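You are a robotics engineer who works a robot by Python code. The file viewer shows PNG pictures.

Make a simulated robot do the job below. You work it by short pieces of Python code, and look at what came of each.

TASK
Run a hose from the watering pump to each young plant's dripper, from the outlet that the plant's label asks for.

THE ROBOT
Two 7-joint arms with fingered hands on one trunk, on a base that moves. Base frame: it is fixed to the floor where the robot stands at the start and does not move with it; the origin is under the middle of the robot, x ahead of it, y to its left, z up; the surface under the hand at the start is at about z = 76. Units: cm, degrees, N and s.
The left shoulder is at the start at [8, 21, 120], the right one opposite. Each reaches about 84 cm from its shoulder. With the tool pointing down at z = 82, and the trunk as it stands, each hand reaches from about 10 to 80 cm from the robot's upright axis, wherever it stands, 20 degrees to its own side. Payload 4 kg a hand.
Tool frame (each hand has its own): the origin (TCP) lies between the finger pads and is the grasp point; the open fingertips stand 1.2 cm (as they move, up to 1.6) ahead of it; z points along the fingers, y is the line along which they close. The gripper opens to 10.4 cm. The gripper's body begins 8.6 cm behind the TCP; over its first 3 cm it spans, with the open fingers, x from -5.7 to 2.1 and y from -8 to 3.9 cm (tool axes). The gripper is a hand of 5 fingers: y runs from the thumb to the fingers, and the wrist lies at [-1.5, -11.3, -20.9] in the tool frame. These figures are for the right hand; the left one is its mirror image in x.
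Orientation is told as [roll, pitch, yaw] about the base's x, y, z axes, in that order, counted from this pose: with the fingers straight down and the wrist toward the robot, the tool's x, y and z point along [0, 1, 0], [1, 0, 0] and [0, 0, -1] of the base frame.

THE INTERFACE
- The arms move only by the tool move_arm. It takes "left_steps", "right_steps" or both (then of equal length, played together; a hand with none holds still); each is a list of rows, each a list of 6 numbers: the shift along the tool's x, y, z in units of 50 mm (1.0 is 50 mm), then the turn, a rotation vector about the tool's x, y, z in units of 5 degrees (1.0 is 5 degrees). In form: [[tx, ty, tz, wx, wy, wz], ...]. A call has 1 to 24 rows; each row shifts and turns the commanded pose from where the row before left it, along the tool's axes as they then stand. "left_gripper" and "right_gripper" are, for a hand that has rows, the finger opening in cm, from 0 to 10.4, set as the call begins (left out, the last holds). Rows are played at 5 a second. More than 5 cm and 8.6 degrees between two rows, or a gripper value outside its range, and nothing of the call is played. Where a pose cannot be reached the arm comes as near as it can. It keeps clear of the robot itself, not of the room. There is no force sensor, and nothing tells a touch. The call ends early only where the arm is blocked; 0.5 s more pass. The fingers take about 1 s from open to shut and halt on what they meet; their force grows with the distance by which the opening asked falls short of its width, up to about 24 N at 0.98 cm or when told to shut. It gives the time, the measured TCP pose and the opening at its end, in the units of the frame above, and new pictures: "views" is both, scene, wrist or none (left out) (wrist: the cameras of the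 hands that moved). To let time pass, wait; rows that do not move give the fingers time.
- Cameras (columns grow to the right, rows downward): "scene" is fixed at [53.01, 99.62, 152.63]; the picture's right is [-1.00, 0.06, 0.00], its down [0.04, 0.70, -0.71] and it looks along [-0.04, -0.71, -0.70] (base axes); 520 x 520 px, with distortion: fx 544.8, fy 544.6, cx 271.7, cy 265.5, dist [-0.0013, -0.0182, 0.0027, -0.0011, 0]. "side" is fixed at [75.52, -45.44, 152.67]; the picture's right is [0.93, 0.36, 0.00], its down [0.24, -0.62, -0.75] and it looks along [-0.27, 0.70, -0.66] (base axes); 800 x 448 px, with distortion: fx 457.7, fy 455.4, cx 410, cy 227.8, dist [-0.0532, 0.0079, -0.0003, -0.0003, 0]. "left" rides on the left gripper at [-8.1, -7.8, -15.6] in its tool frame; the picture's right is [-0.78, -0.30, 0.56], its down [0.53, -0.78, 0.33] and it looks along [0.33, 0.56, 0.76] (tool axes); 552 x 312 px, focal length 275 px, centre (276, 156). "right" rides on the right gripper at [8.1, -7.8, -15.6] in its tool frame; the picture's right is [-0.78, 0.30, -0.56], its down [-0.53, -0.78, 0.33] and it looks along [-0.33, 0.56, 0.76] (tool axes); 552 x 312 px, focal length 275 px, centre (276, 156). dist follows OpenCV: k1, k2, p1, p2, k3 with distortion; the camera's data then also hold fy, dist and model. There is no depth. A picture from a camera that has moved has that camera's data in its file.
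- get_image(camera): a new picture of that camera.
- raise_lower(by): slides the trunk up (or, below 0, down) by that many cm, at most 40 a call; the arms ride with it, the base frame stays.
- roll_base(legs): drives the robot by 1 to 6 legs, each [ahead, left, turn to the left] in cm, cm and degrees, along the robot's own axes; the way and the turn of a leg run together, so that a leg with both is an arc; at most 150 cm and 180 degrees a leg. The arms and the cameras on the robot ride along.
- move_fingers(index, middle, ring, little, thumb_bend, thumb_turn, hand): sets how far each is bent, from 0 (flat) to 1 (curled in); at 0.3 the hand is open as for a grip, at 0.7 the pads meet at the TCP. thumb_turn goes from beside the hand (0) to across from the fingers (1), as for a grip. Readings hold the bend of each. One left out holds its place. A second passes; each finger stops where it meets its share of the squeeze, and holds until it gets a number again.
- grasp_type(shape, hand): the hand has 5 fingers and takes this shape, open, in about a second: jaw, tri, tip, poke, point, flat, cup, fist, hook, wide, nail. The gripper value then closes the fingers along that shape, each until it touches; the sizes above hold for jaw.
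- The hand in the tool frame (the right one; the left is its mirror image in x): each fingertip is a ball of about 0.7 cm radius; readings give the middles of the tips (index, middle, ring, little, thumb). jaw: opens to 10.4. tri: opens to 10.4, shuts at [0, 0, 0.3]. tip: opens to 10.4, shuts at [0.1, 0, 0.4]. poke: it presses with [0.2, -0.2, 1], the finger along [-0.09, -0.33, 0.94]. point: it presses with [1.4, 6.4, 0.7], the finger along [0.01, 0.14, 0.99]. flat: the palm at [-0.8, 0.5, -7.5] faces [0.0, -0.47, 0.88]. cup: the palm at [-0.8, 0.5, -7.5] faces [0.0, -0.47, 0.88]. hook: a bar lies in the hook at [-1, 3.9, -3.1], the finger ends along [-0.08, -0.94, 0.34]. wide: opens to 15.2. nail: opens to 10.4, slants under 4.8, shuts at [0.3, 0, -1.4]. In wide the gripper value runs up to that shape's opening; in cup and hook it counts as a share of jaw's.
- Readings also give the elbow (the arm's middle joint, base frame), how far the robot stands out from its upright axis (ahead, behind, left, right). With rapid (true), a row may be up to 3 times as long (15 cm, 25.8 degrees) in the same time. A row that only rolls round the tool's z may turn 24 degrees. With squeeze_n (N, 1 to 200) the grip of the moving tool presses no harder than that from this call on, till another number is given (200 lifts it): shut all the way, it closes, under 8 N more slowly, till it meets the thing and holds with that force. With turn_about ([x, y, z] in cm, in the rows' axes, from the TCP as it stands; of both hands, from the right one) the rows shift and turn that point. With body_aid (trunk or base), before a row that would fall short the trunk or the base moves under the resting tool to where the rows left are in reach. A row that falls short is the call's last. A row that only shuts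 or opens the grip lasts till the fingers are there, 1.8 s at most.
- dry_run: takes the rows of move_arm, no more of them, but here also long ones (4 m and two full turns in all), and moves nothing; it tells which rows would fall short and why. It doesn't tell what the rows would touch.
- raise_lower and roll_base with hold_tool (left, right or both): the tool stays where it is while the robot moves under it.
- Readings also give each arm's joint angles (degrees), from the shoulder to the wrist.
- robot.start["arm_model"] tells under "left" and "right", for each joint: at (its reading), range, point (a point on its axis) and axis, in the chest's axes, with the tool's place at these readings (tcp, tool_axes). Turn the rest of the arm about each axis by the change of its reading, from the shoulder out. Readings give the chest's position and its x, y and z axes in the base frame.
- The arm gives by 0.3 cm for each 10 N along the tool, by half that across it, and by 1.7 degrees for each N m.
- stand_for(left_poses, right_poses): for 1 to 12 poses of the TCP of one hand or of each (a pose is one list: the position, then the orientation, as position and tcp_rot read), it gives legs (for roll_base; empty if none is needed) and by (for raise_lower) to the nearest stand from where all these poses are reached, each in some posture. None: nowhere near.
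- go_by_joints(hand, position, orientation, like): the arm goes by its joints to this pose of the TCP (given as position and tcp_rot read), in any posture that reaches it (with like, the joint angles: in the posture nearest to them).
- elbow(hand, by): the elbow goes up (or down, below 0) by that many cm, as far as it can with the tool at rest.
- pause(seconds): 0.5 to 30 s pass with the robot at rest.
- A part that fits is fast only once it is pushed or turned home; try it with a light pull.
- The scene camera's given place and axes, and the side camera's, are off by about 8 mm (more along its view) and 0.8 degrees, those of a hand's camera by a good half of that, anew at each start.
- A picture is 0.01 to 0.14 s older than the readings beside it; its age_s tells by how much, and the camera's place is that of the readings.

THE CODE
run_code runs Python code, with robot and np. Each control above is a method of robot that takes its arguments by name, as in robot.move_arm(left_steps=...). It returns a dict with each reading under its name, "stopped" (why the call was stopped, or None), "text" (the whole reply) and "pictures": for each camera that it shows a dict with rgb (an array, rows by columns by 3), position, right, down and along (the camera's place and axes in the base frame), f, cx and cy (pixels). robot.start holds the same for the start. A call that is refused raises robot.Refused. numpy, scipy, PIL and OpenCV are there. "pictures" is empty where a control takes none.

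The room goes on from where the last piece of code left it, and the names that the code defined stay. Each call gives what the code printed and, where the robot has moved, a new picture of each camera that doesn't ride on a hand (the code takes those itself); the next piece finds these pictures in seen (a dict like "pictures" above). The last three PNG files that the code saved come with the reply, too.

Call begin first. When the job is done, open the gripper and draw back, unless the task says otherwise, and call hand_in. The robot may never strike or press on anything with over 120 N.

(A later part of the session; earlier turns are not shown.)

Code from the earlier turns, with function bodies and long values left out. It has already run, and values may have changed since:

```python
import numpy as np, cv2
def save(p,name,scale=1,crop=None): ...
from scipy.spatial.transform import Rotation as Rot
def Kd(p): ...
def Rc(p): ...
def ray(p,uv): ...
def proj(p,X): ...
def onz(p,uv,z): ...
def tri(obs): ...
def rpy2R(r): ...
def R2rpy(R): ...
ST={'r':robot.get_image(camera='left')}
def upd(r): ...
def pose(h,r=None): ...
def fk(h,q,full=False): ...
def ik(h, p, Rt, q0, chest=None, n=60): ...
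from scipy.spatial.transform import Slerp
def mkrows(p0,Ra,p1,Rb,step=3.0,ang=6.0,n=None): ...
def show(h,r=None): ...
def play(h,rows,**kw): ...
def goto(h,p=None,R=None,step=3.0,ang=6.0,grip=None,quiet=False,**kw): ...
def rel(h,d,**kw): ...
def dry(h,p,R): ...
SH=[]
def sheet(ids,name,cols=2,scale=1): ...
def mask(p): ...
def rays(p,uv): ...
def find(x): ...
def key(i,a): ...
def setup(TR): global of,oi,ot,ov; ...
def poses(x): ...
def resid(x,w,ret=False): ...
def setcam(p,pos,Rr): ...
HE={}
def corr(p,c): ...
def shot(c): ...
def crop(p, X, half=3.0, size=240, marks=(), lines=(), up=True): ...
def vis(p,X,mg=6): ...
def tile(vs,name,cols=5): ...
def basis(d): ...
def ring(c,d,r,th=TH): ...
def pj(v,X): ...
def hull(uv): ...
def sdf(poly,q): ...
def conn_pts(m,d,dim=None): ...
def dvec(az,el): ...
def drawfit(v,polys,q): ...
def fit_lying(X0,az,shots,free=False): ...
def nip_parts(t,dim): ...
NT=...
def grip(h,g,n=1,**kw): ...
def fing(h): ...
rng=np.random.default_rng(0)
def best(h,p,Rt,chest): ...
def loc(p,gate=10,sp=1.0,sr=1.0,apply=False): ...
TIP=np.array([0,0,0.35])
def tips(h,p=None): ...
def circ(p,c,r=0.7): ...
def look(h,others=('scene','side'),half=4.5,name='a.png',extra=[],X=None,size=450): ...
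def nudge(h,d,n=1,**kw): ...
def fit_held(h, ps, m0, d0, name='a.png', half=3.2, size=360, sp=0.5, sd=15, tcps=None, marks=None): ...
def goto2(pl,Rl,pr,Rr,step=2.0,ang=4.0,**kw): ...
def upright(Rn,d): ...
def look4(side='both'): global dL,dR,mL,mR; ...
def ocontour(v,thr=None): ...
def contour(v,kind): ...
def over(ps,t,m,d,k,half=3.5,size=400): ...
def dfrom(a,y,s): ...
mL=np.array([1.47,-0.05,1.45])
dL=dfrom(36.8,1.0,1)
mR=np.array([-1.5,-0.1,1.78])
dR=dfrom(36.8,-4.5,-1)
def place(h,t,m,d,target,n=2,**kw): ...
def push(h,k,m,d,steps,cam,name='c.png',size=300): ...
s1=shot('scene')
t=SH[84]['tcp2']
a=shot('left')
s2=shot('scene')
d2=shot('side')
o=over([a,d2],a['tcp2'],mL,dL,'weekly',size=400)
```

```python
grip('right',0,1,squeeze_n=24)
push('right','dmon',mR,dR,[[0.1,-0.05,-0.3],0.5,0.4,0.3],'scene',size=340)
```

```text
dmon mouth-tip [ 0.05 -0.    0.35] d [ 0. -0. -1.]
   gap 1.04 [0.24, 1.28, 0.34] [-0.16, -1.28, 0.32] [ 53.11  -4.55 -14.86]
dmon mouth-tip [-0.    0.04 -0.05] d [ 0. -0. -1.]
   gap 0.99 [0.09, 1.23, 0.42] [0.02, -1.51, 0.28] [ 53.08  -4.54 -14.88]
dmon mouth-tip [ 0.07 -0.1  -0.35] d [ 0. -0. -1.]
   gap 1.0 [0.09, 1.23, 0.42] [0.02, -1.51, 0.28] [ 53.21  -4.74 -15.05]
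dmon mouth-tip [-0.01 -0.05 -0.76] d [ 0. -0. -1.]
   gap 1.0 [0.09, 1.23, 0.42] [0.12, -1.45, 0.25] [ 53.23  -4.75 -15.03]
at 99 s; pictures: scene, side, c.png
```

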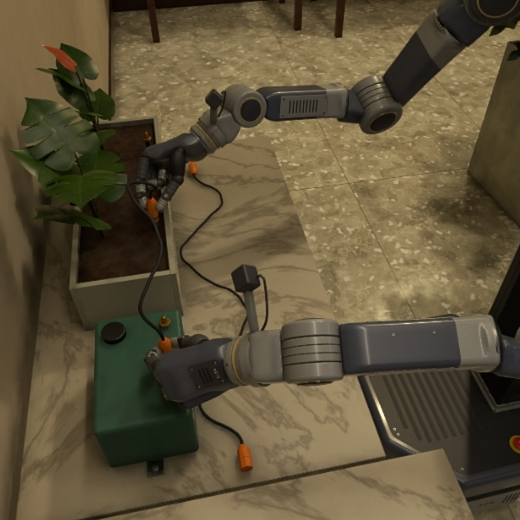

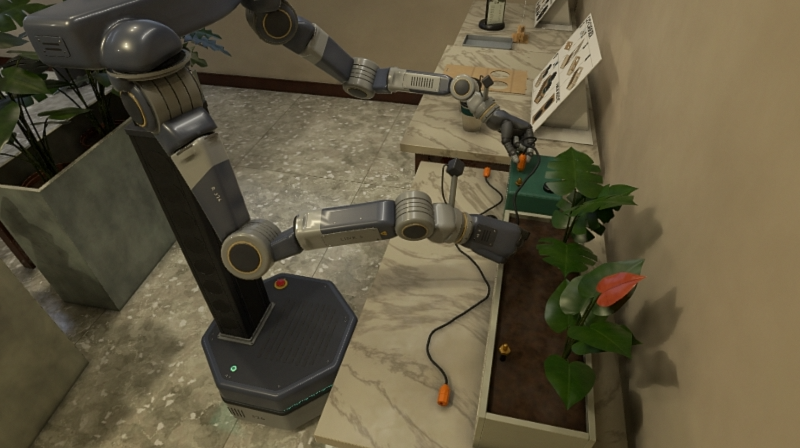

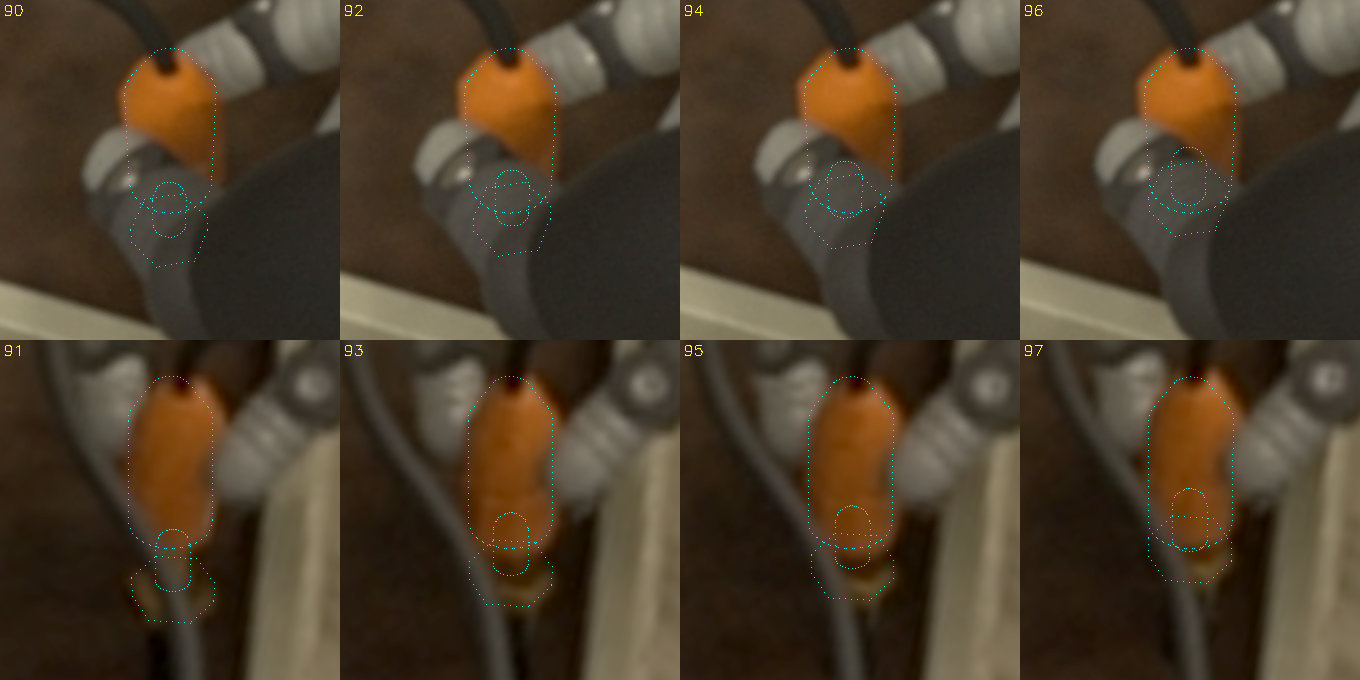

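```python
push('right','dmon',mR,dR,[0.25,0.25,0.25,0.2],'scene',size=340)
```

```text
dmon mouth-tip [ 0.05 -0.07 -0.81] d [ 0.01 -0.   -1.  ]
   gap 1.0 [0.09, 1.23, 0.42] [0.12, -1.45, 0.25] [ 53.25  -4.86 -14.99]
dmon mouth-tip [ 0.11  0.   -0.87] d [ 0.01  0.   -1.  ]
   gap 1.0 [0.09, 1.23, 0.42] [0.12, -1.45, 0.25] [ 53.46  -4.91 -15.03]
dmon mouth-tip [ 0.08 -0.03 -0.95] d [ 0.01  0.   -1.  ]
   gap 1.05 [0.09, 1.23, 0.42] [0.15, -1.42, 0.34] [ 53.54  -5.   -15.07]
dmon mouth-tip [ 0.15 -0.13 -0.98] d [ 0.01  0.   -1.  ]
   gap 1.05 [0.09, 1.23, 0.42] [0.33, -1.46, 0.36] [ 53.64  -5.17 -15.06]
at 101 s; pictures: scene, side, c.png
```

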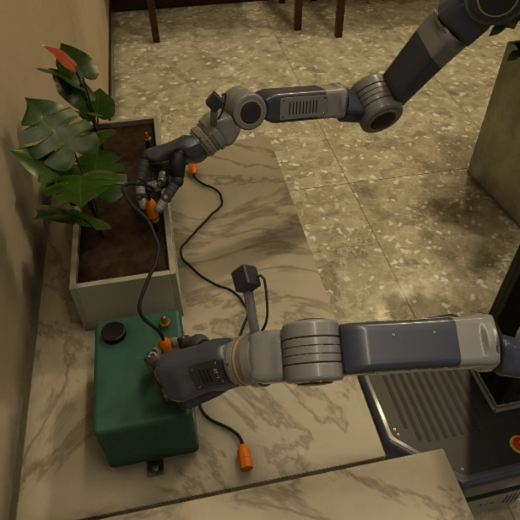

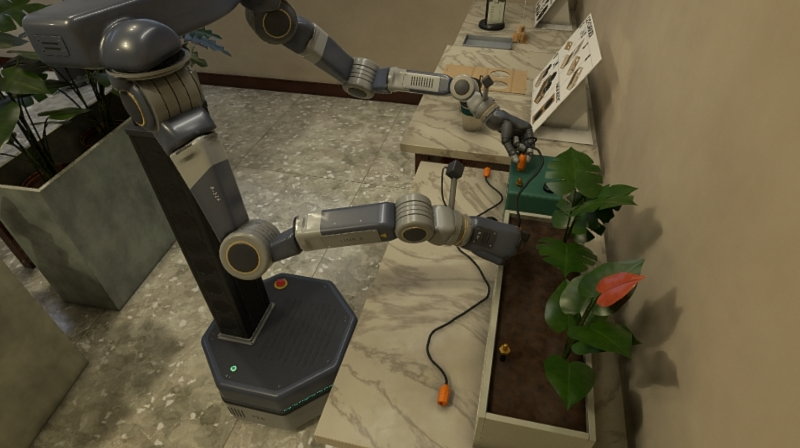

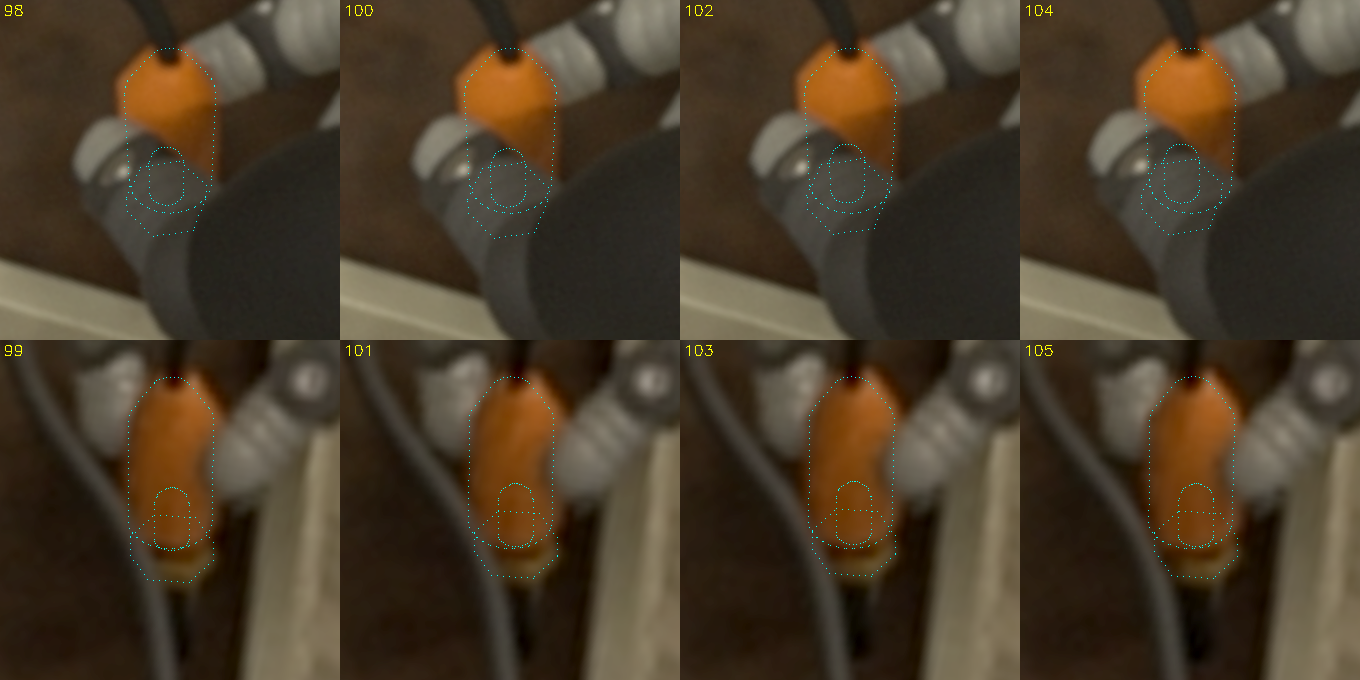

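```python
def push(h,k,m,d,steps,cam,name='c.png',size=300):
    vs=[];vs2=[]
    for s in steps:
        if np.ndim(s)==0: s=[0,0,-s]
        nudge(h,s,max(1,int(np.ceil(np.linalg.norm(s)/0.25))))
        a=shot(h);b=shot(cam);o=over([a],a['tcp2'],m,d,k,size=size);vs.append(o[0])
        vs2.append(crop(b,NT[k]+[0,0,0.3],2.8,size,lines=[ring(NT[k]-[0,0,1.22],[0,0,1.],0.86,np.linspace(0,2*np.pi,30))[::1]] if 0 else []))
        r=ST['r'];print('   gap',r[h+'_finger_gap'],r[h+'_fingertips'][0],r[h+'_fingertips'][4],R2rpy(a['tcp2'][1]))
    tile(vs+vs2,name,len(steps))
push('right','dmon',mR,dR,[-0.5,-0.35,-0.25,-0.2],'scene',size=340)
```

```text
dmon mouth-tip [ 0.14 -0.1  -0.97] d [ 0.01  0.   -1.  ]
   gap 1.05 [0.09, 1.23, 0.42] [0.18, -1.39, 0.35] [ 53.38  -4.78 -15.02]
dmon mouth-tip [ 0.18 -0.16 -0.89] d [ 0. -0. -1.]
   gap 1.03 [0.09, 1.23, 0.42] [0.18, -1.39, 0.35] [ 53.17  -4.71 -14.99]
dmon mouth-tip [ 0.12 -0.17 -0.93] d [-0. -0. -1.]
   gap 1.02 [0.09, 1.23, 0.42] [0.07, -1.36, 0.29] [ 52.97  -4.54 -15.01]
dmon mouth-tip [ 0.02 -0.03 -0.82] d [-0. -0. -1.]
   gap 1.02 [0.09, 1.23, 0.42] [-0.02, -1.42, 0.29] [ 52.9   -4.34 -14.9 ]
at 103 s; pictures: scene, side, c.png
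```

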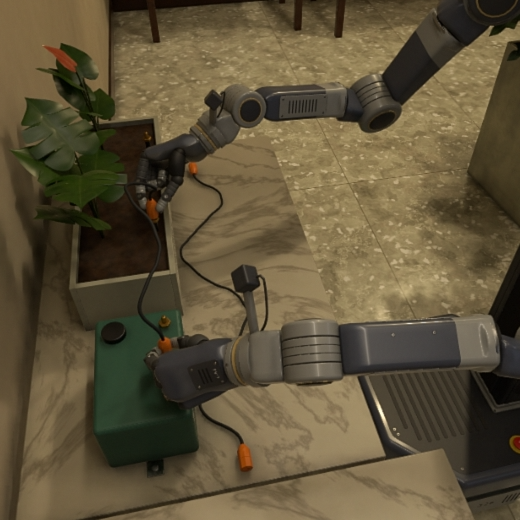

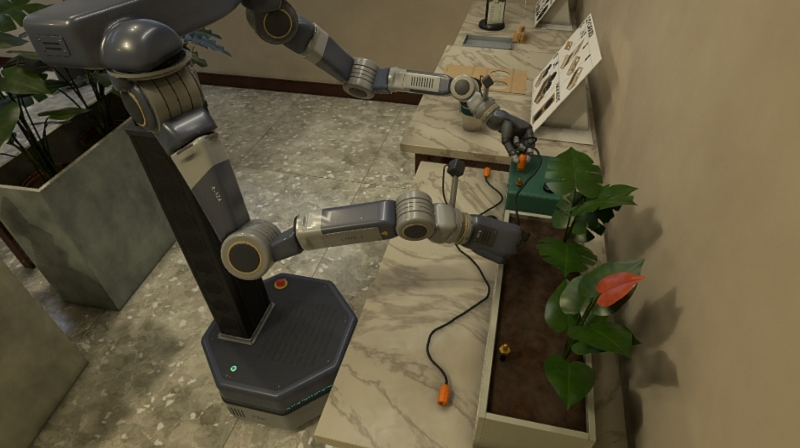

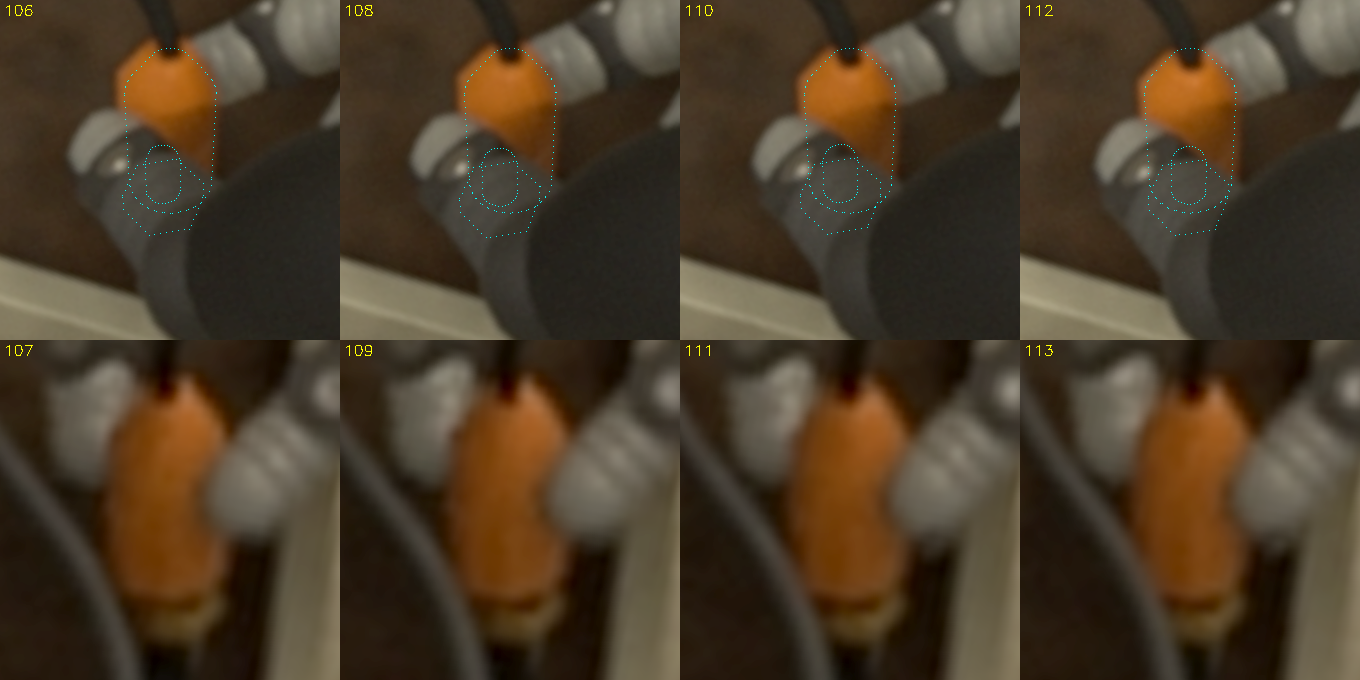

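```python
nudge('right',[0,0,-0.35],2)
grip('right',4.0,4);fing('right')
tp,tR=pose('right')
goto('right',tp-tR[:,2]*5+[0,0,0.5],step=1.2)
a=shot('right');s=shot('scene');d_=shot('side')
tile([crop(p,NT['dmon']+[0,0,0.3],3.2,420) for p in (a,s,d_)],'a.png',3);save(a,'b.png',2)
```

```text
right tip 4.11 [0.54, 0.93, 0.95, 0.97, 0.54, 1.0] [[-0.01, 2.72, 0.37], [-0.85, -0.39, -4.72], [-2.49, -0.72, -5.61], [-3.56, -1.02, -6.14], [0.05, -2.81, 0.28]]
right [68.49, 21.16, 95.08] [53.1, -4.6, -14.9] gap 4.1 q [31.2, 36.9, -38.6, 78.1, 39.3, -44.1, 44.8] stop None
at 107 s; pictures: scene, side, a.png, b.png
```

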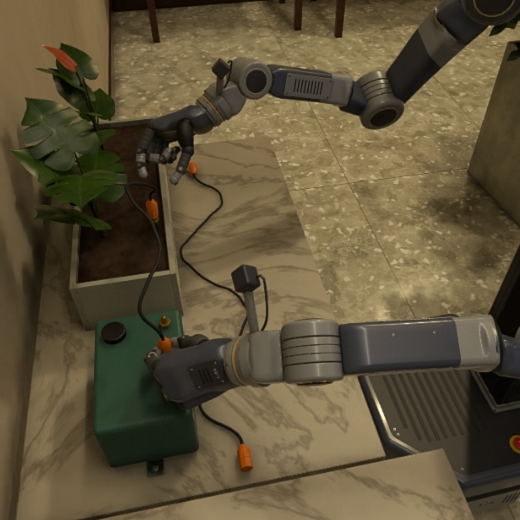

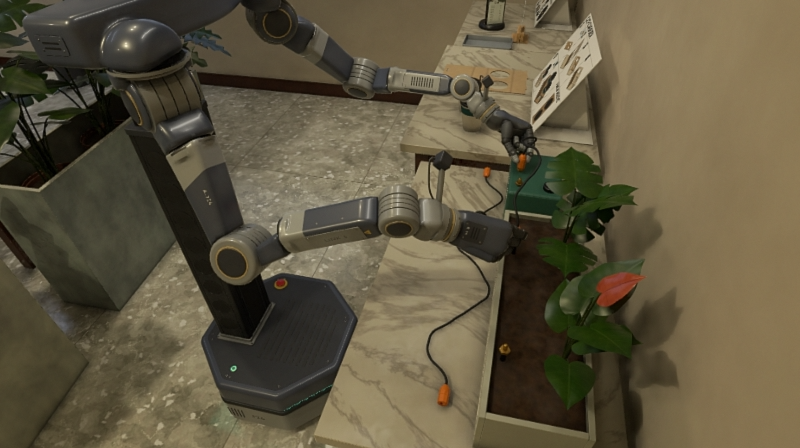

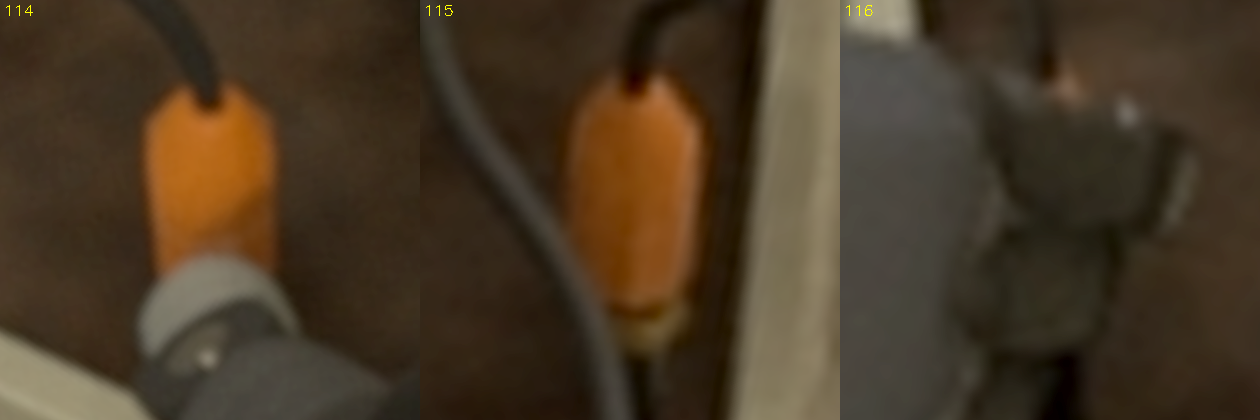

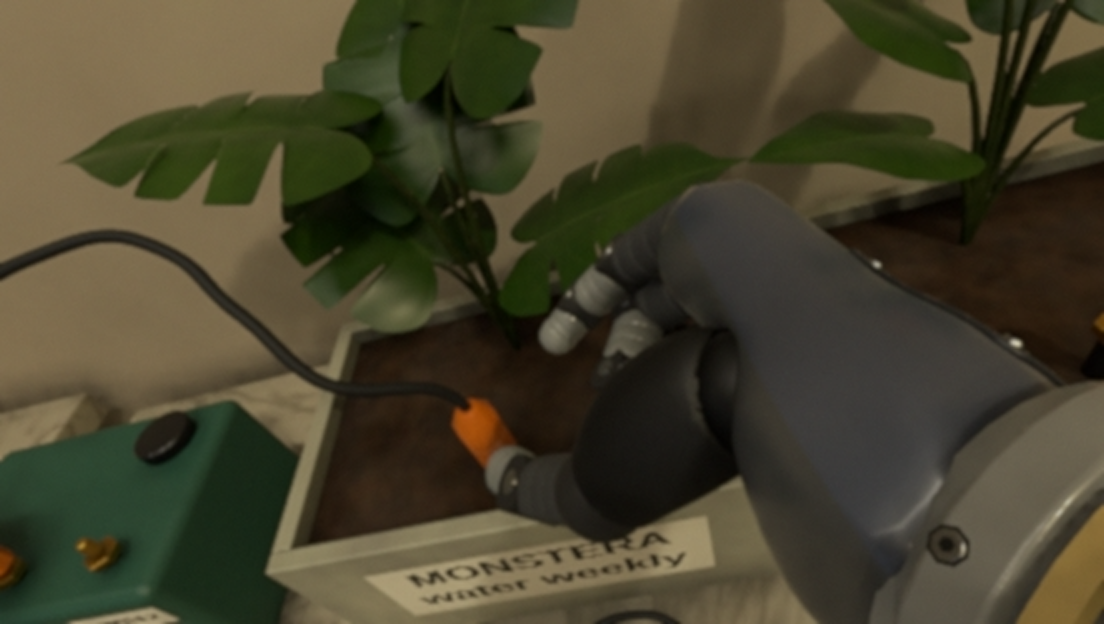

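```python
UY=(NT['dfla']-NT['dmon']);UY[2]=0;UY/=-np.linalg.norm(UY);UX=np.array([UY[1],-UY[0],0]);O_=np.array([69.96,25.4,0])
def tloc(X): X=np.atleast_2d(X)-O_;return np.c_[X@UX,X@UY,X[:,2]]
print(UX,tloc([[65.62,36.71,87],[72.55,-12.06,87],NT['weekly'],NT['daily'],[27.8,66.6,80],[35,65,76]]))
BOX=[([-41,-42,0],[40,35,76.8]),([-3,-38,76],[20,11.5,87.3]),([-3,-38,76],[40,11.5,0]),([4,-45,87],[40,14,130]),([-2.8,19.5,76],[14,39,89.3]),([-48,34.5,70],[40,200,80]),([-22,48,80],[-6,75,93]),([-1,50,80],[30,90,115]),([-1.5,-1.5,87],[1.5,1.5,98]),([-1.5,-27.5,87],[1.5,-24.5,98]),([-2,0,90],[5,36,101])]
BOX=[b for b in BOX if b[1][2]>0]
def handsph(h):
    s=np.array([[0,2.8,0.35,0.8],[0,-2.8,0.35,0.8],[0.5,4,-3,1.3],[0,-4,-3,1.3],[-2.5,2,-4,2.2],[-3.8,2,-5,1.6],[-1.5,2,-8,4.2],[-1.5,-3,-11,4.5],[-1.5,-7,-15.5,4.5],[-1.5,-11.3,-20.9,5.5],[7.9,-8.2,-15.9,2.6]])
    if h=='left': s[:,0]*=-1
    return s
def clear(h,p,Rt,extra=None):
    s=handsph(h);Q=tloc(p+s[:,:3]@Rt.T);c=1e9
    for lo,hi in BOX: c=min(c,(np.linalg.norm(np.maximum(np.maximum(lo-Q,Q-hi),0),axis=1)-s[:,3]).min())
    o='left' if h=='right' else 'right';so=handsph(o);po,Ro=pose(o);Qo=po+so[:,:3]@Ro.T
    el=np.array(ST['r'][o+'_elbow']);Qo=np.vstack([Qo,np.linspace(Qo[9],el,5)]);ro=np.r_[so[:,3],[5.5]*5]
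    c=min(c,(np.linalg.norm((p+s[:,:3]@Rt.T)[:,None]-Qo[None],axis=2)-s[:,3,None]-ro[None]).min()-1)
    return c
def chest(): r=ST['r'];return (r['chest position'],np.degrees(np.arctan2(r['chest axes'][0][1],r['chest axes'][0][0])))
def viewsearch(h,X,N=6000,dmin=11,dmax=22,top=6,azr=(-70,70),elr=(0,10)):
    out=[];mk=cv2.erode(mask({'rgb':np.zeros((312,552,3)),'cam':h}),np.ones((41,41),np.uint8));sg=1 if h=='left' else -1
    for _ in range(N):
        rpy=np.array([rng.uniform(-50,50),rng.uniform(-60,10),rng.uniform(-50,70)*sg+9]);Rt=rpy2R(rpy)
        dist=rng.uniform(dmin,dmax);az=rng.uniform(*azr)+189;el=rng.uniform(*elr);c=X+dist*dvec(az,el)
        Xc=(X-c)@(Rt@HE[h][1])
        if Xc[2]<3: continue
        u,v=Xc[:2]/Xc[2]*274.7+[276,156]
        if not(40<u<512 and 35<v<280 and mk[int(v),int(u)]): continue
        p=c-Rt@HE[h][0];cl=clear(h,p,Rt)
        if cl<2.0: continue
        out.append((dist+0.3*el+0.03*np.linalg.norm(rpy-[0,0,9]),p,rpy,cl,dist,az,el,(int(u),int(v))))
    out.sort(key=lambda o:o[0]);res=[]
    for o in out[:40]:
        q,e_,mg,pts_=ik(h,o[1],rpy2R(o[2]),ST['r'][h+'_joint angles'],chest())
        if e_<0.1 and mg>15 and pts_[3][2]>88: res.append(o);print(o[1],o[2],np.round(o[3:7],1),o[7],'mg',int(mg),'el',pts_[3])
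        if len(res)>=top: break
    return res
V=viewsearch('right',NT['dmon']-[0,0,1.0],N=20000)
```

```text
[0.99 0.14 0.  ] [[ -2.66  11.82  87.  ]
 [ -2.84 -37.44  87.  ]
 [ -0.16  28.98  89.18]
 [ -0.19  35.18  89.18]
 [-35.78  46.85  80.  ]
 [-28.89  44.23  76.  ]]
[66.6  13.9  90.47] [-27.85 -52.44 -22.51] [  2.6  12.1 147.1   4.3] (126, 68) mg 29 el [27.21 10.03 95.56]
[70.22 13.33 93.11] [-45.87 -51.29  11.  ] [  2.7  12.4 168.8   3.6] (106, 55) mg 48 el [26.46  3.04 94.69]
[65.18 15.13 90.14] [-36.19 -44.23 -24.15] [  2.5  12.5 136.6   4.2] (165, 59) mg 21 el [28.94 13.49 97.85]
[65.08 15.56 91.22] [-33.87 -50.36 -24.64] [  3.   13.1 137.    5.1] (139, 81) mg 22 el [28.01 13.73 97.19]
[64.04 16.93 87.97] [-11.78 -52.3  -46.1 ] [  2.7  14.  131.7   2.3] (162, 79) mg 18 el [27.95 16.18 98.21]
[66.1  17.09 89.47] [-17.82 -56.37 -27.91] [  2.3  14.9 140.7   1. ] (168, 107) mg 28 el [26.6  11.56 95.5 ]
at 107 s; pictures: none, as the robot has not moved
```

```python
def pathclear(h,wps):
    p0,Ra=pose(h);out=[]
    for p1,r1 in wps:
        Rb=rpy2R(r1) if np.ndim(r1)==1 else r1;sl=Slerp([0,1],Rot.from_matrix([Ra,Rb]))
        out.append([round(float(clear(h,p0+(np.array(p1)-p0)*s,sl(s).as_matrix())),1) for s in np.linspace(0,1,9)]);p0,Ra=np.array(p1,float),Rb
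    print(out);return min(min(o[1:]) for o in out)
def via(h,wps,minc=1.0):
    if pathclear(h,wps)<minc: print('NOT CLEAR');return False
    for p1,r1 in wps:
        t=dry(h,p1,r1)
        if not t.startswith('every'): print(t);return False
        r=goto(h,p1,r1)
        if r['stopped']: return False
    return True
if via('right',[([60,14,97],[35,-15,-12]),([60,12,95],[-28,-50,-10]),([65.5,13.5,91],[-32,-52,-14])]):
    a=shot('right');save(a,'b.png',2);tile([crop(a,NT['dmon']+[0,0,0.3],3.2,700)],'a.png',1);print(a['position'])
```

```text
[[2.1, 3.3, 4.0, 4.9, 6.0, 7.1, 8.3, 9.6, 10.9], [10.9, 10.9, 10.9, 10.9, 11.0, 11.0, 11.0, 11.0, 10.8], [10.8, 10.0, 9.1, 8.2, 7.4, 6.5, 5.6, 4.8, 4.0]]
right [59.92, 13.89, 97.18] [35.0, -15.0, -11.9] gap 4.1 q [46.8, 25.6, -44.0, 104.9, 25.6, -60.6, 34.4] stop None
right [60.15, 12.15, 94.99] [-28.2, -50.2, -9.9] gap 4.1 q [20.7, 24.9, -60.9, 86.2, -67.9, -82.2, 64.3] stop None
right [65.57, 13.47, 91.08] [-31.6, -51.8, -14.5] gap 4.1 q [5.0, 37.4, -54.7, 58.6, -63.4, -88.3, 77.9] stop None
[57.05 30.87 90.31]
at 113 s; pictures: scene, side, b.png, a.png
```

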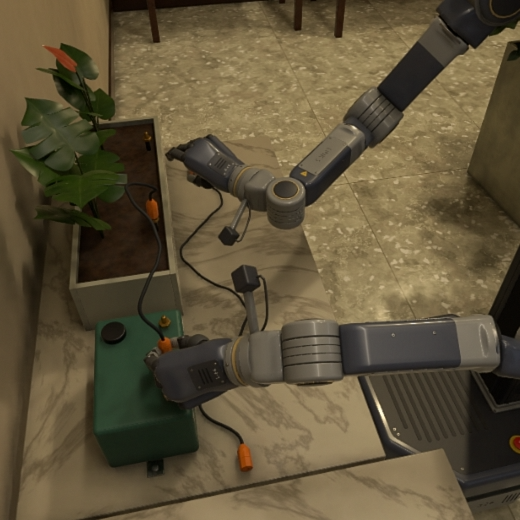

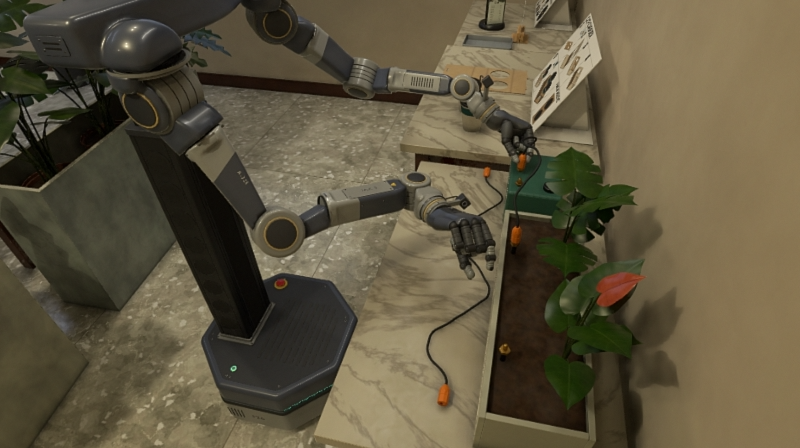

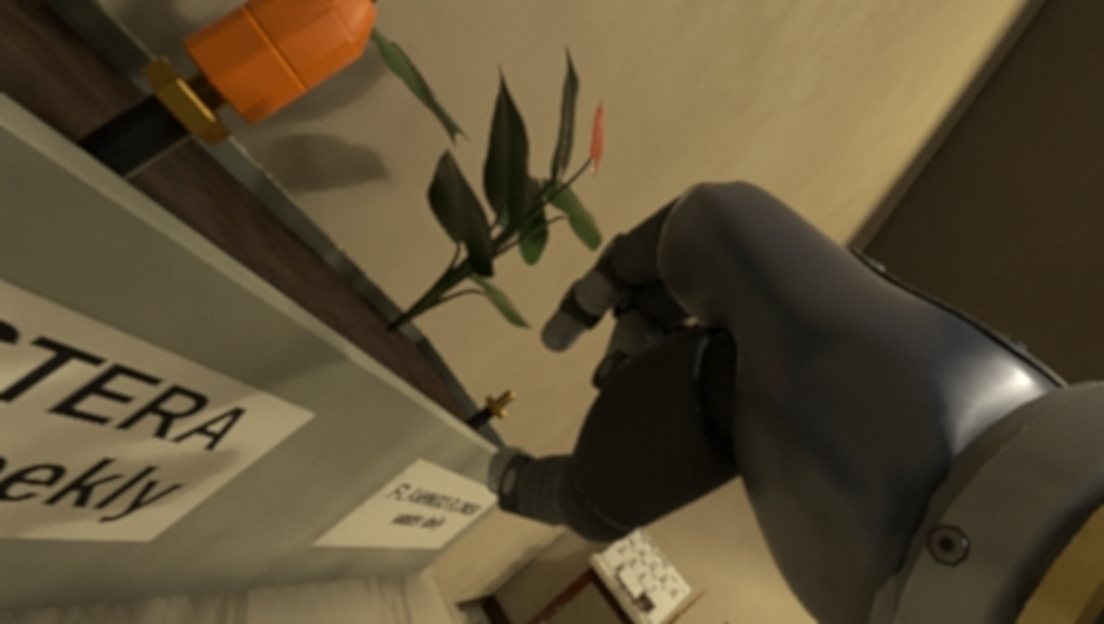

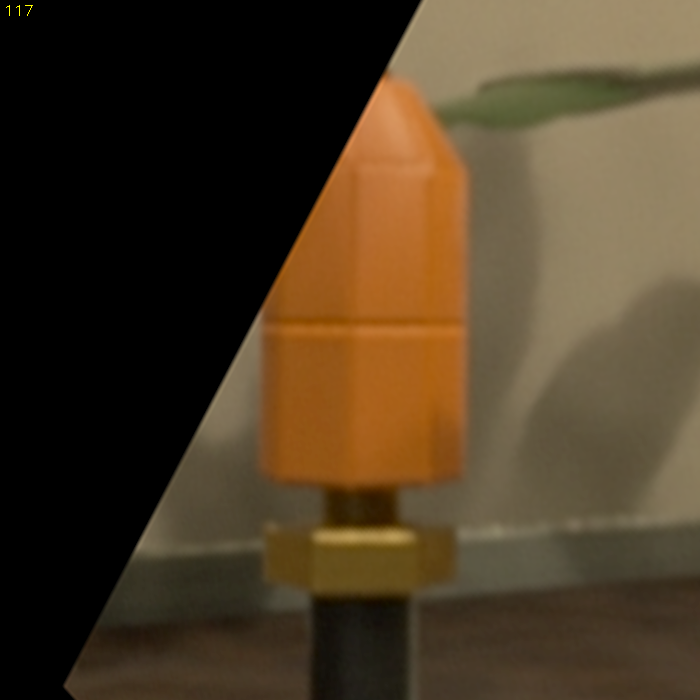

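```python
V=viewsearch('right',NT['weekly']-[0,0,0.5],N=30000,dmax=28,azr=(15,75),elr=(-3,6),top=8)
```

```text
[62.11 39.15 83.49] [ 27.91 -52.89 -12.14] [  2.1  25.  207.4  -2.9] (98, 61) mg 37 el [25.37  7.52 93.97]
[60.72 38.41 84.02] [ 19.47 -52.3  -10.25] [  2.4  25.3 204.2  -1.4] (92, 46) mg 50 el [24.58  7.78 93.56]
[61.38 38.3  86.53] [ -0.13 -55.07   8.36] [  2.3  25.2 205.2   0. ] (107, 47) mg 57 el [25.54  6.58 94.  ]
[60.86 41.24 82.88] [ 31.75 -40.37 -13.2 ] [  2.8  24.7 205.2   4.8] (125, 67) mg 47 el [24.    8.12 93.29]
[61.1  39.79 82.6 ] [ 17.47 -45.26   8.95] [  2.2  27.  212.5   0.4] (161, 45) mg 55 el [23.71  4.45 93.  ]
[60.6  42.88 89.23] [-34.5  -49.24  51.12] [  2.2  26.7 204.2  -0.3] (195, 100) mg 62 el [27.71  5.43 95.36]
[59.24 43.73 81.83] [  7.52 -34.99  26.97] [  2.   26.7 208.6   4.2] (254, 48) mg 60 el [26.58  4.93 94.6 ]
[59.97 43.59 87.8 ] [-32.42 -47.87  54.16] [  2.1  27.6 205.3  -1.9] (220, 106) mg 62 el [27.45  4.79 95.18]
at 113 s; pictures: none, as the robot has not moved
```

```python
Rg=rpy2R([50,0,-18]);cg=NT['dmon']+[0,0,-0.82+2.1];pg=cg-Rg@TIP
back=pg-Rg[:,2]*5+[0,0,0.5]
if via('right',[([60,12,95],[-28,-50,-10]),([60,14,97],[35,-15,-12]),(back,Rg)],minc=0.5):
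    goto('right',pg,Rg,step=1.2)
    ps=look('right',others=('scene',));print(cg)
```

```text
[[3.9, 4.8, 5.6, 6.5, 7.4, 8.2, 9.1, 10.0, 10.8], [10.8, 11.0, 11.0, 11.0, 11.0, 10.9, 10.9, 10.9, 10.9], [10.9, 9.6, 8.3, 7.0, 5.9, 4.8, 3.9, 3.0, 1.8]]
right [59.88, 11.92, 94.89] [-28.4, -50.0, -9.6] gap 4.1 q [21.9, 24.4, -61.6, 86.8, -67.9, -81.8, 64.0] stop None
right [59.96, 14.09, 96.98] [34.9, -15.0, -12.0] gap 4.1 q [46.5, 25.7, -44.1, 104.8, 25.0, -60.5, 35.0] stop None
right [68.83, 21.44, 95.56] [50.4, 0.2, -17.9] gap 4.1 q [28.6, 40.2, -38.3, 78.1, 33.0, -50.8, 54.9] stop None
right [69.79, 25.1, 91.65] [49.8, -0.3, -17.9] gap 4.1 q [22.5, 39.3, -38.7, 70.9, 28.4, -43.1, 57.7] stop None
tips [72.49 24.51 91.36] [67.22 26.18 91.44] mid [69.85 25.35 91.4 ]
[69.96 25.4  91.54]
at 119 s; pictures: scene, side, a.png
```

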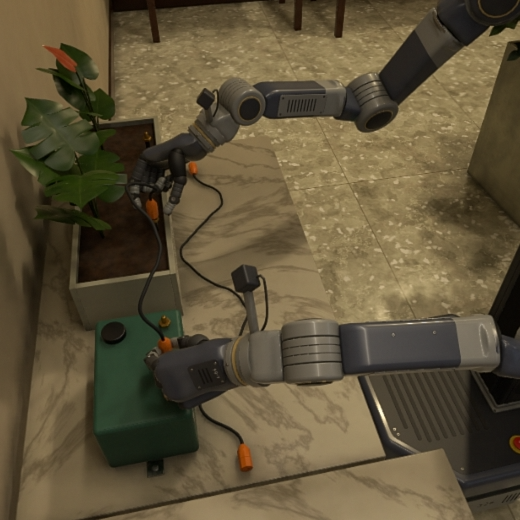

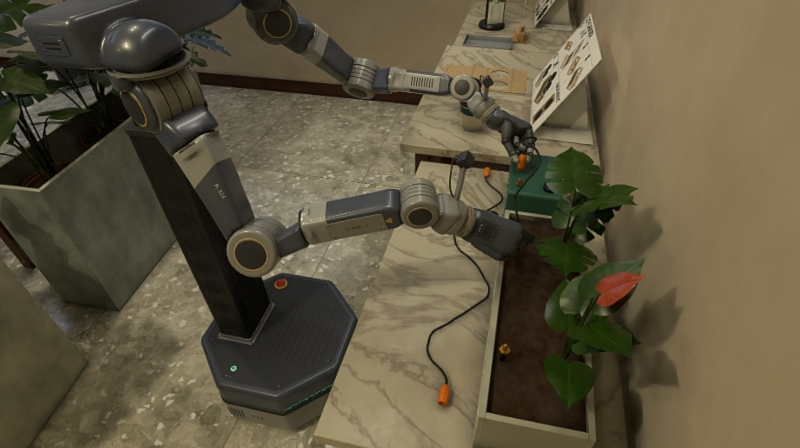

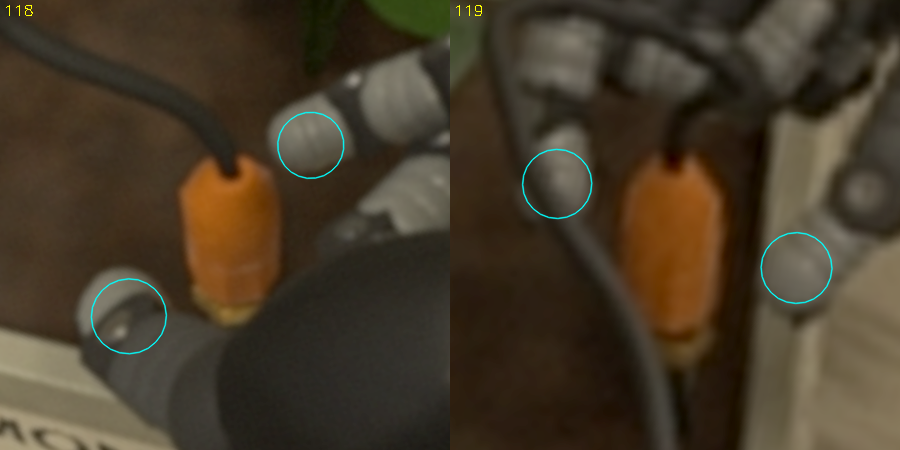

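```python
nudge('right',[0.1,0.05,0.2],1,right_gripper=2.8)
grip('right',0,1,squeeze_n=6);grip('right',0,3,squeeze_n=200);fing('right')
a=shot('right');t=a['tcp2'];mR=(NT['dmon']+[0,0,-0.82]-t[0])@t[1];dR=np.array([0,0,-1.])@t[1];print(mR,dR)
push('right','dmon',mR,dR,[0.5,0.4,0.3,0.3],'scene',size=340)
```

```text
right tip 1.3 [0.64, 1.0, 1.0, 1.0, 0.65, 1.0] [[0.15, 1.37, 0.39], [-0.84, -0.3, -5.9], [-2.5, -0.38, -6.45], [-3.63, -0.54, -7.06], [-0.03, -1.17, 0.17]]
[-1.71  0.13  1.74] [-0.76 -0.    0.65]
dmon mouth-tip [ 0.18 -0.1  -0.89] d [ 0.01  0.   -1.  ]
   gap 1.43 [-0.04, 1.42, 0.43] [0.13, -1.42, 0.2] [ 50.05  -0.62 -17.9 ]
dmon mouth-tip [ 0.09 -0.07 -1.  ] d [ 0.01  0.   -1.  ]
   gap 1.39 [0.07, 1.44, 0.44] [0.25, -1.41, 0.2] [ 50.26  -0.74 -17.95]
dmon mouth-tip [ 0.16 -0.06 -1.06] d [ 0.01  0.01 -1.  ]
   gap 1.39 [0.08, 1.29, 0.42] [0.3, -1.31, 0.23] [ 50.36  -0.91 -17.93]
dmon mouth-tip [ 0.24 -0.05 -1.55] d [ 0.01  0.   -1.  ]
   gap 1.37 [0.16, 1.25, 0.46] [0.3, -1.31, 0.23] [ 50.31  -0.87 -18.  ]
at 126 s; pictures: scene, side, c.png
```

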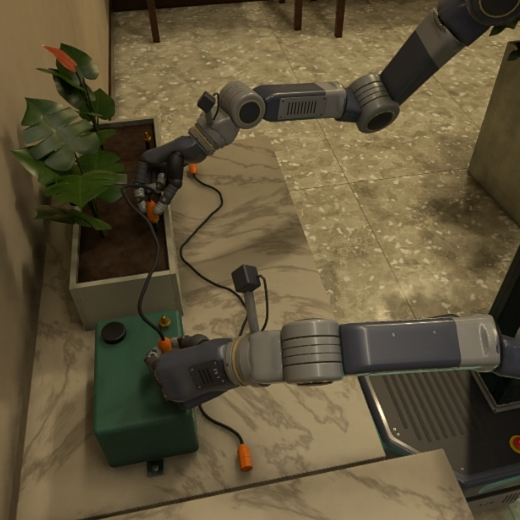

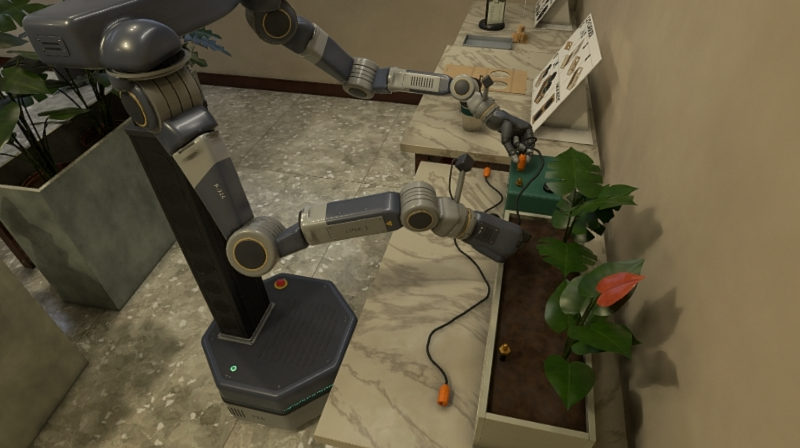

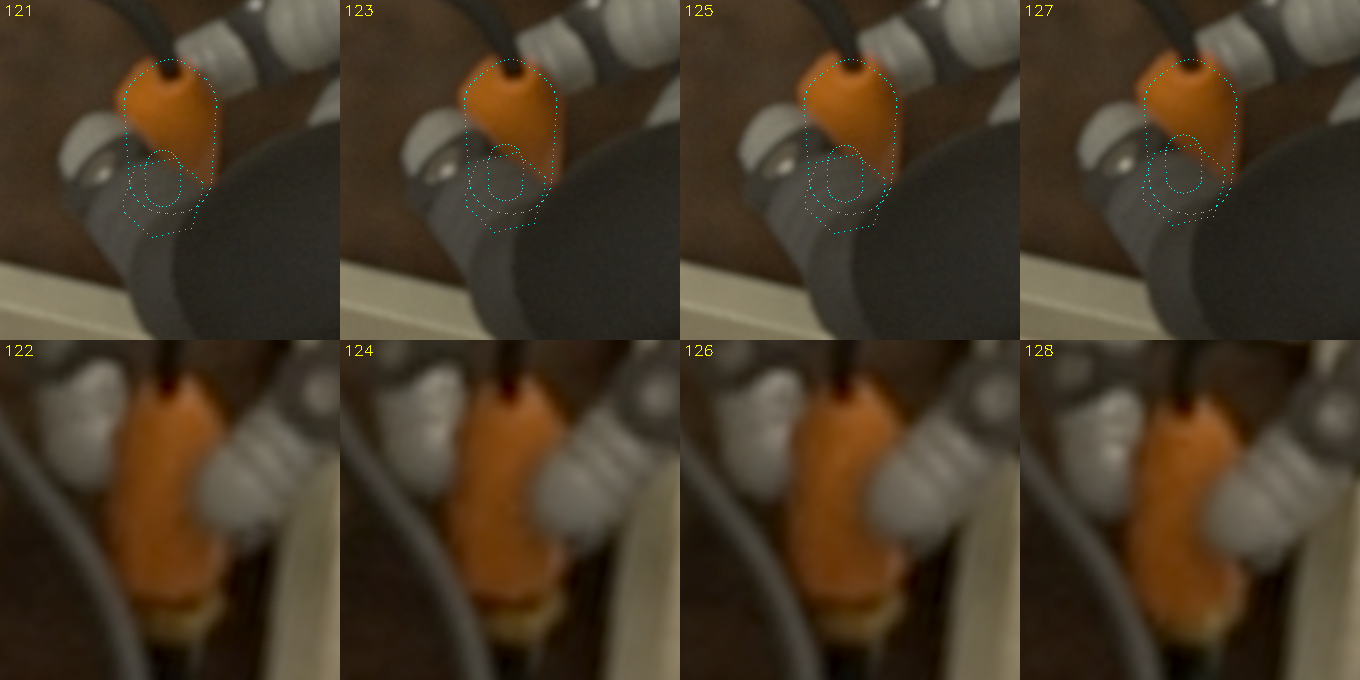

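```python
push('right','dmon',mR,dR,[0.3,-1.05,-0.5,0.45],'scene',size=340)
```

```text
dmon mouth-tip [ 0.24 -0.03 -1.59] d [ 0.02  0.01 -1.  ]
   gap 1.38 [0.16, 1.25, 0.46] [0.3, -1.31, 0.23] [ 50.49  -1.02 -17.97]
dmon mouth-tip [ 0.16  0.05 -1.34] d [ 0.  0. -1.]
   gap 1.36 [0.11, 1.27, 0.31] [0.15, -1.27, 0.27] [ 49.95  -0.47 -17.93]
dmon mouth-tip [ 0.12 -0.01 -1.32] d [-0.  0. -1.]
   gap 1.4 [0.06, 1.29, 0.41] [0.02, -1.34, 0.2] [ 49.79  -0.06 -17.99]
dmon mouth-tip [ 0.06  0.   -1.36] d [ 0.  0. -1.]
   gap 1.4 [0.05, 1.34, 0.32] [0.02, -1.34, 0.2] [ 49.97  -0.37 -17.98]
at 130 s; pictures: scene, side, c.png
```

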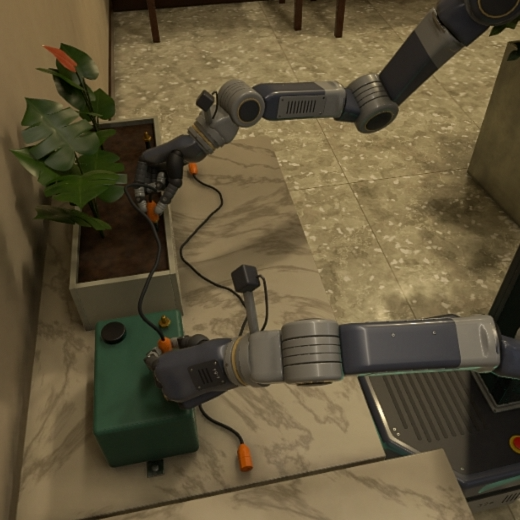

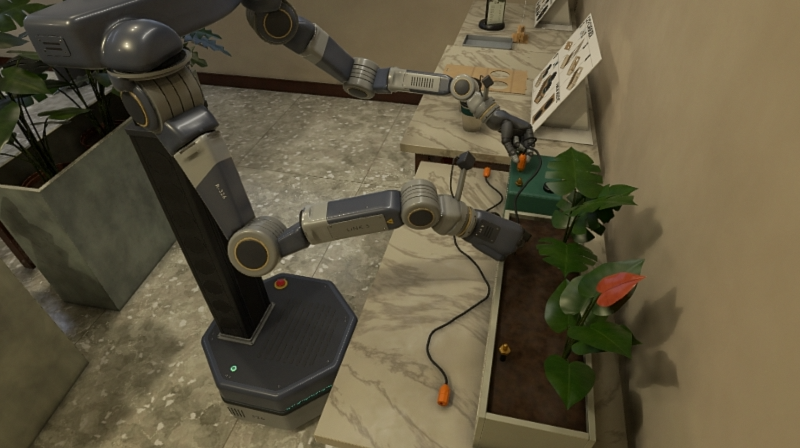

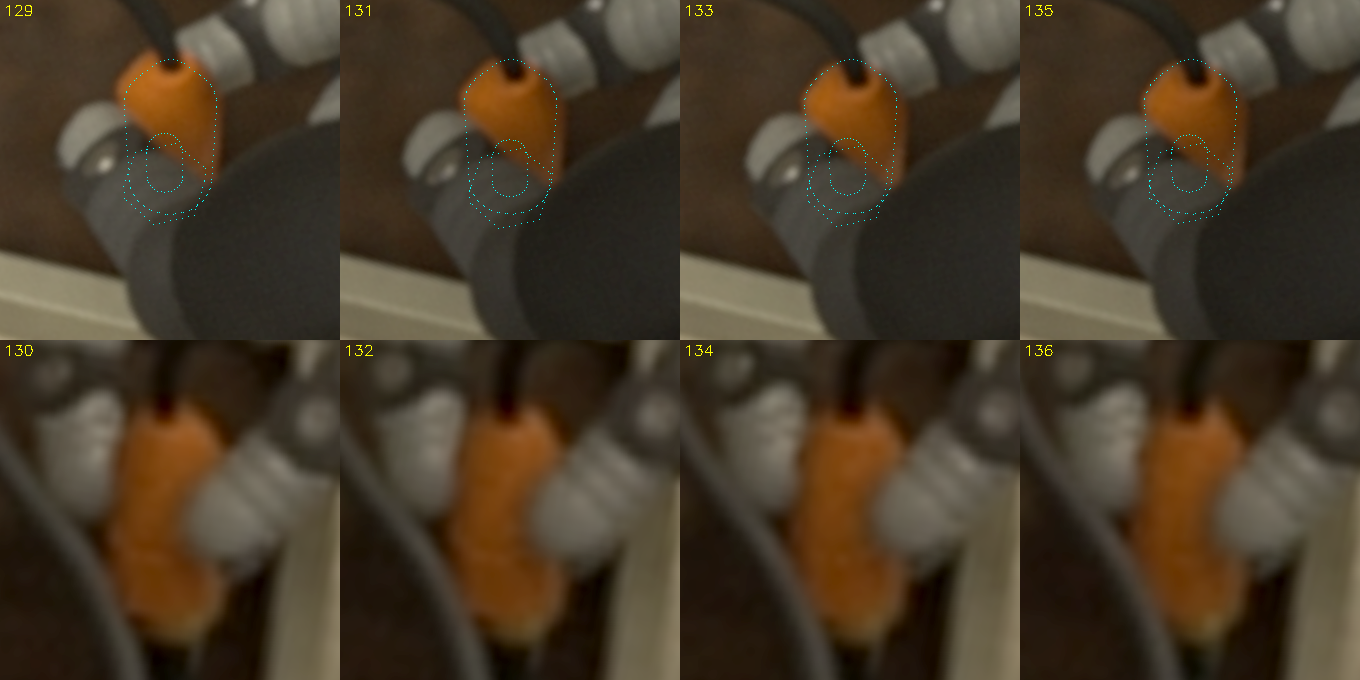

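```python
grip('right',4.0,4)
tp,tR=pose('right');goto('right',tp-tR[:,2]*5+[0,0,0.5],step=1.2)
via('right',[([56,10,98],[25,-10,-5])])
grip('left',3.8,4);fing('left')
Rg=rpy2R([-50,0,66]);cg=NT['weekly']+[0,0,-0.82+2.15];pg=cg-Rg@TIP
nudge('left',[0,0,0.9],2)
print(dry('left',pg+[0,0,0.5],Rg)[:100])
goto('left',pg+[0,0,0.5],Rg,ang=4)
goto('left',pg,Rg)
ps=look('left');print(cg)
```

```text
right [68.7, 21.75, 94.91] [50.0, -0.4, -17.9] gap 4.12 q [28.2, 39.4, -38.3, 78.0, 31.9, -50.0, 54.7] stop None
[[1.8, 3.3, 4.6, 6.3, 8.1, 10.0, 10.9, 12.1, 13.4]]
right [55.87, 10.0, 98.03] [24.8, -9.9, -5.0] gap 4.12 q [52.8, 31.3, -44.4, 110.0, 32.2, -77.4, 27.7] stop None
left tip 3.74 [0.55, 0.93, 0.95, 0.96, 0.55, 1.0] [[0.03, 2.68, 0.4], [0.92, -0.42, -4.74], [2.48, -0.69, -5.59], [3.65, -0.94, -6.19], [0.01, -2.72, 0.31]]
every row is in reach
left fingertips at the last pose, as now bent (base frame): [[66.7, 56.4, 90.9
left [65.47, 54.09, 91.03] [-50.3, -0.3, 66.2] gap 3.75 q [26.0, 37.7, -48.8, 76.1, -9.0, -53.0, 106.2] stop None
left [65.31, 54.15, 90.9] [-50.0, 0.4, 65.7] gap 3.75 q [26.4, 37.8, -48.8, 75.9, -7.4, -52.8, 105.0] stop None
tips [66.63 56.62 90.53] [64.36 51.72 90.64] mid [65.5  54.17 90.59]
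[65.62 54.05 90.51]
at 141 s; pictures: scene, side, a.png
```

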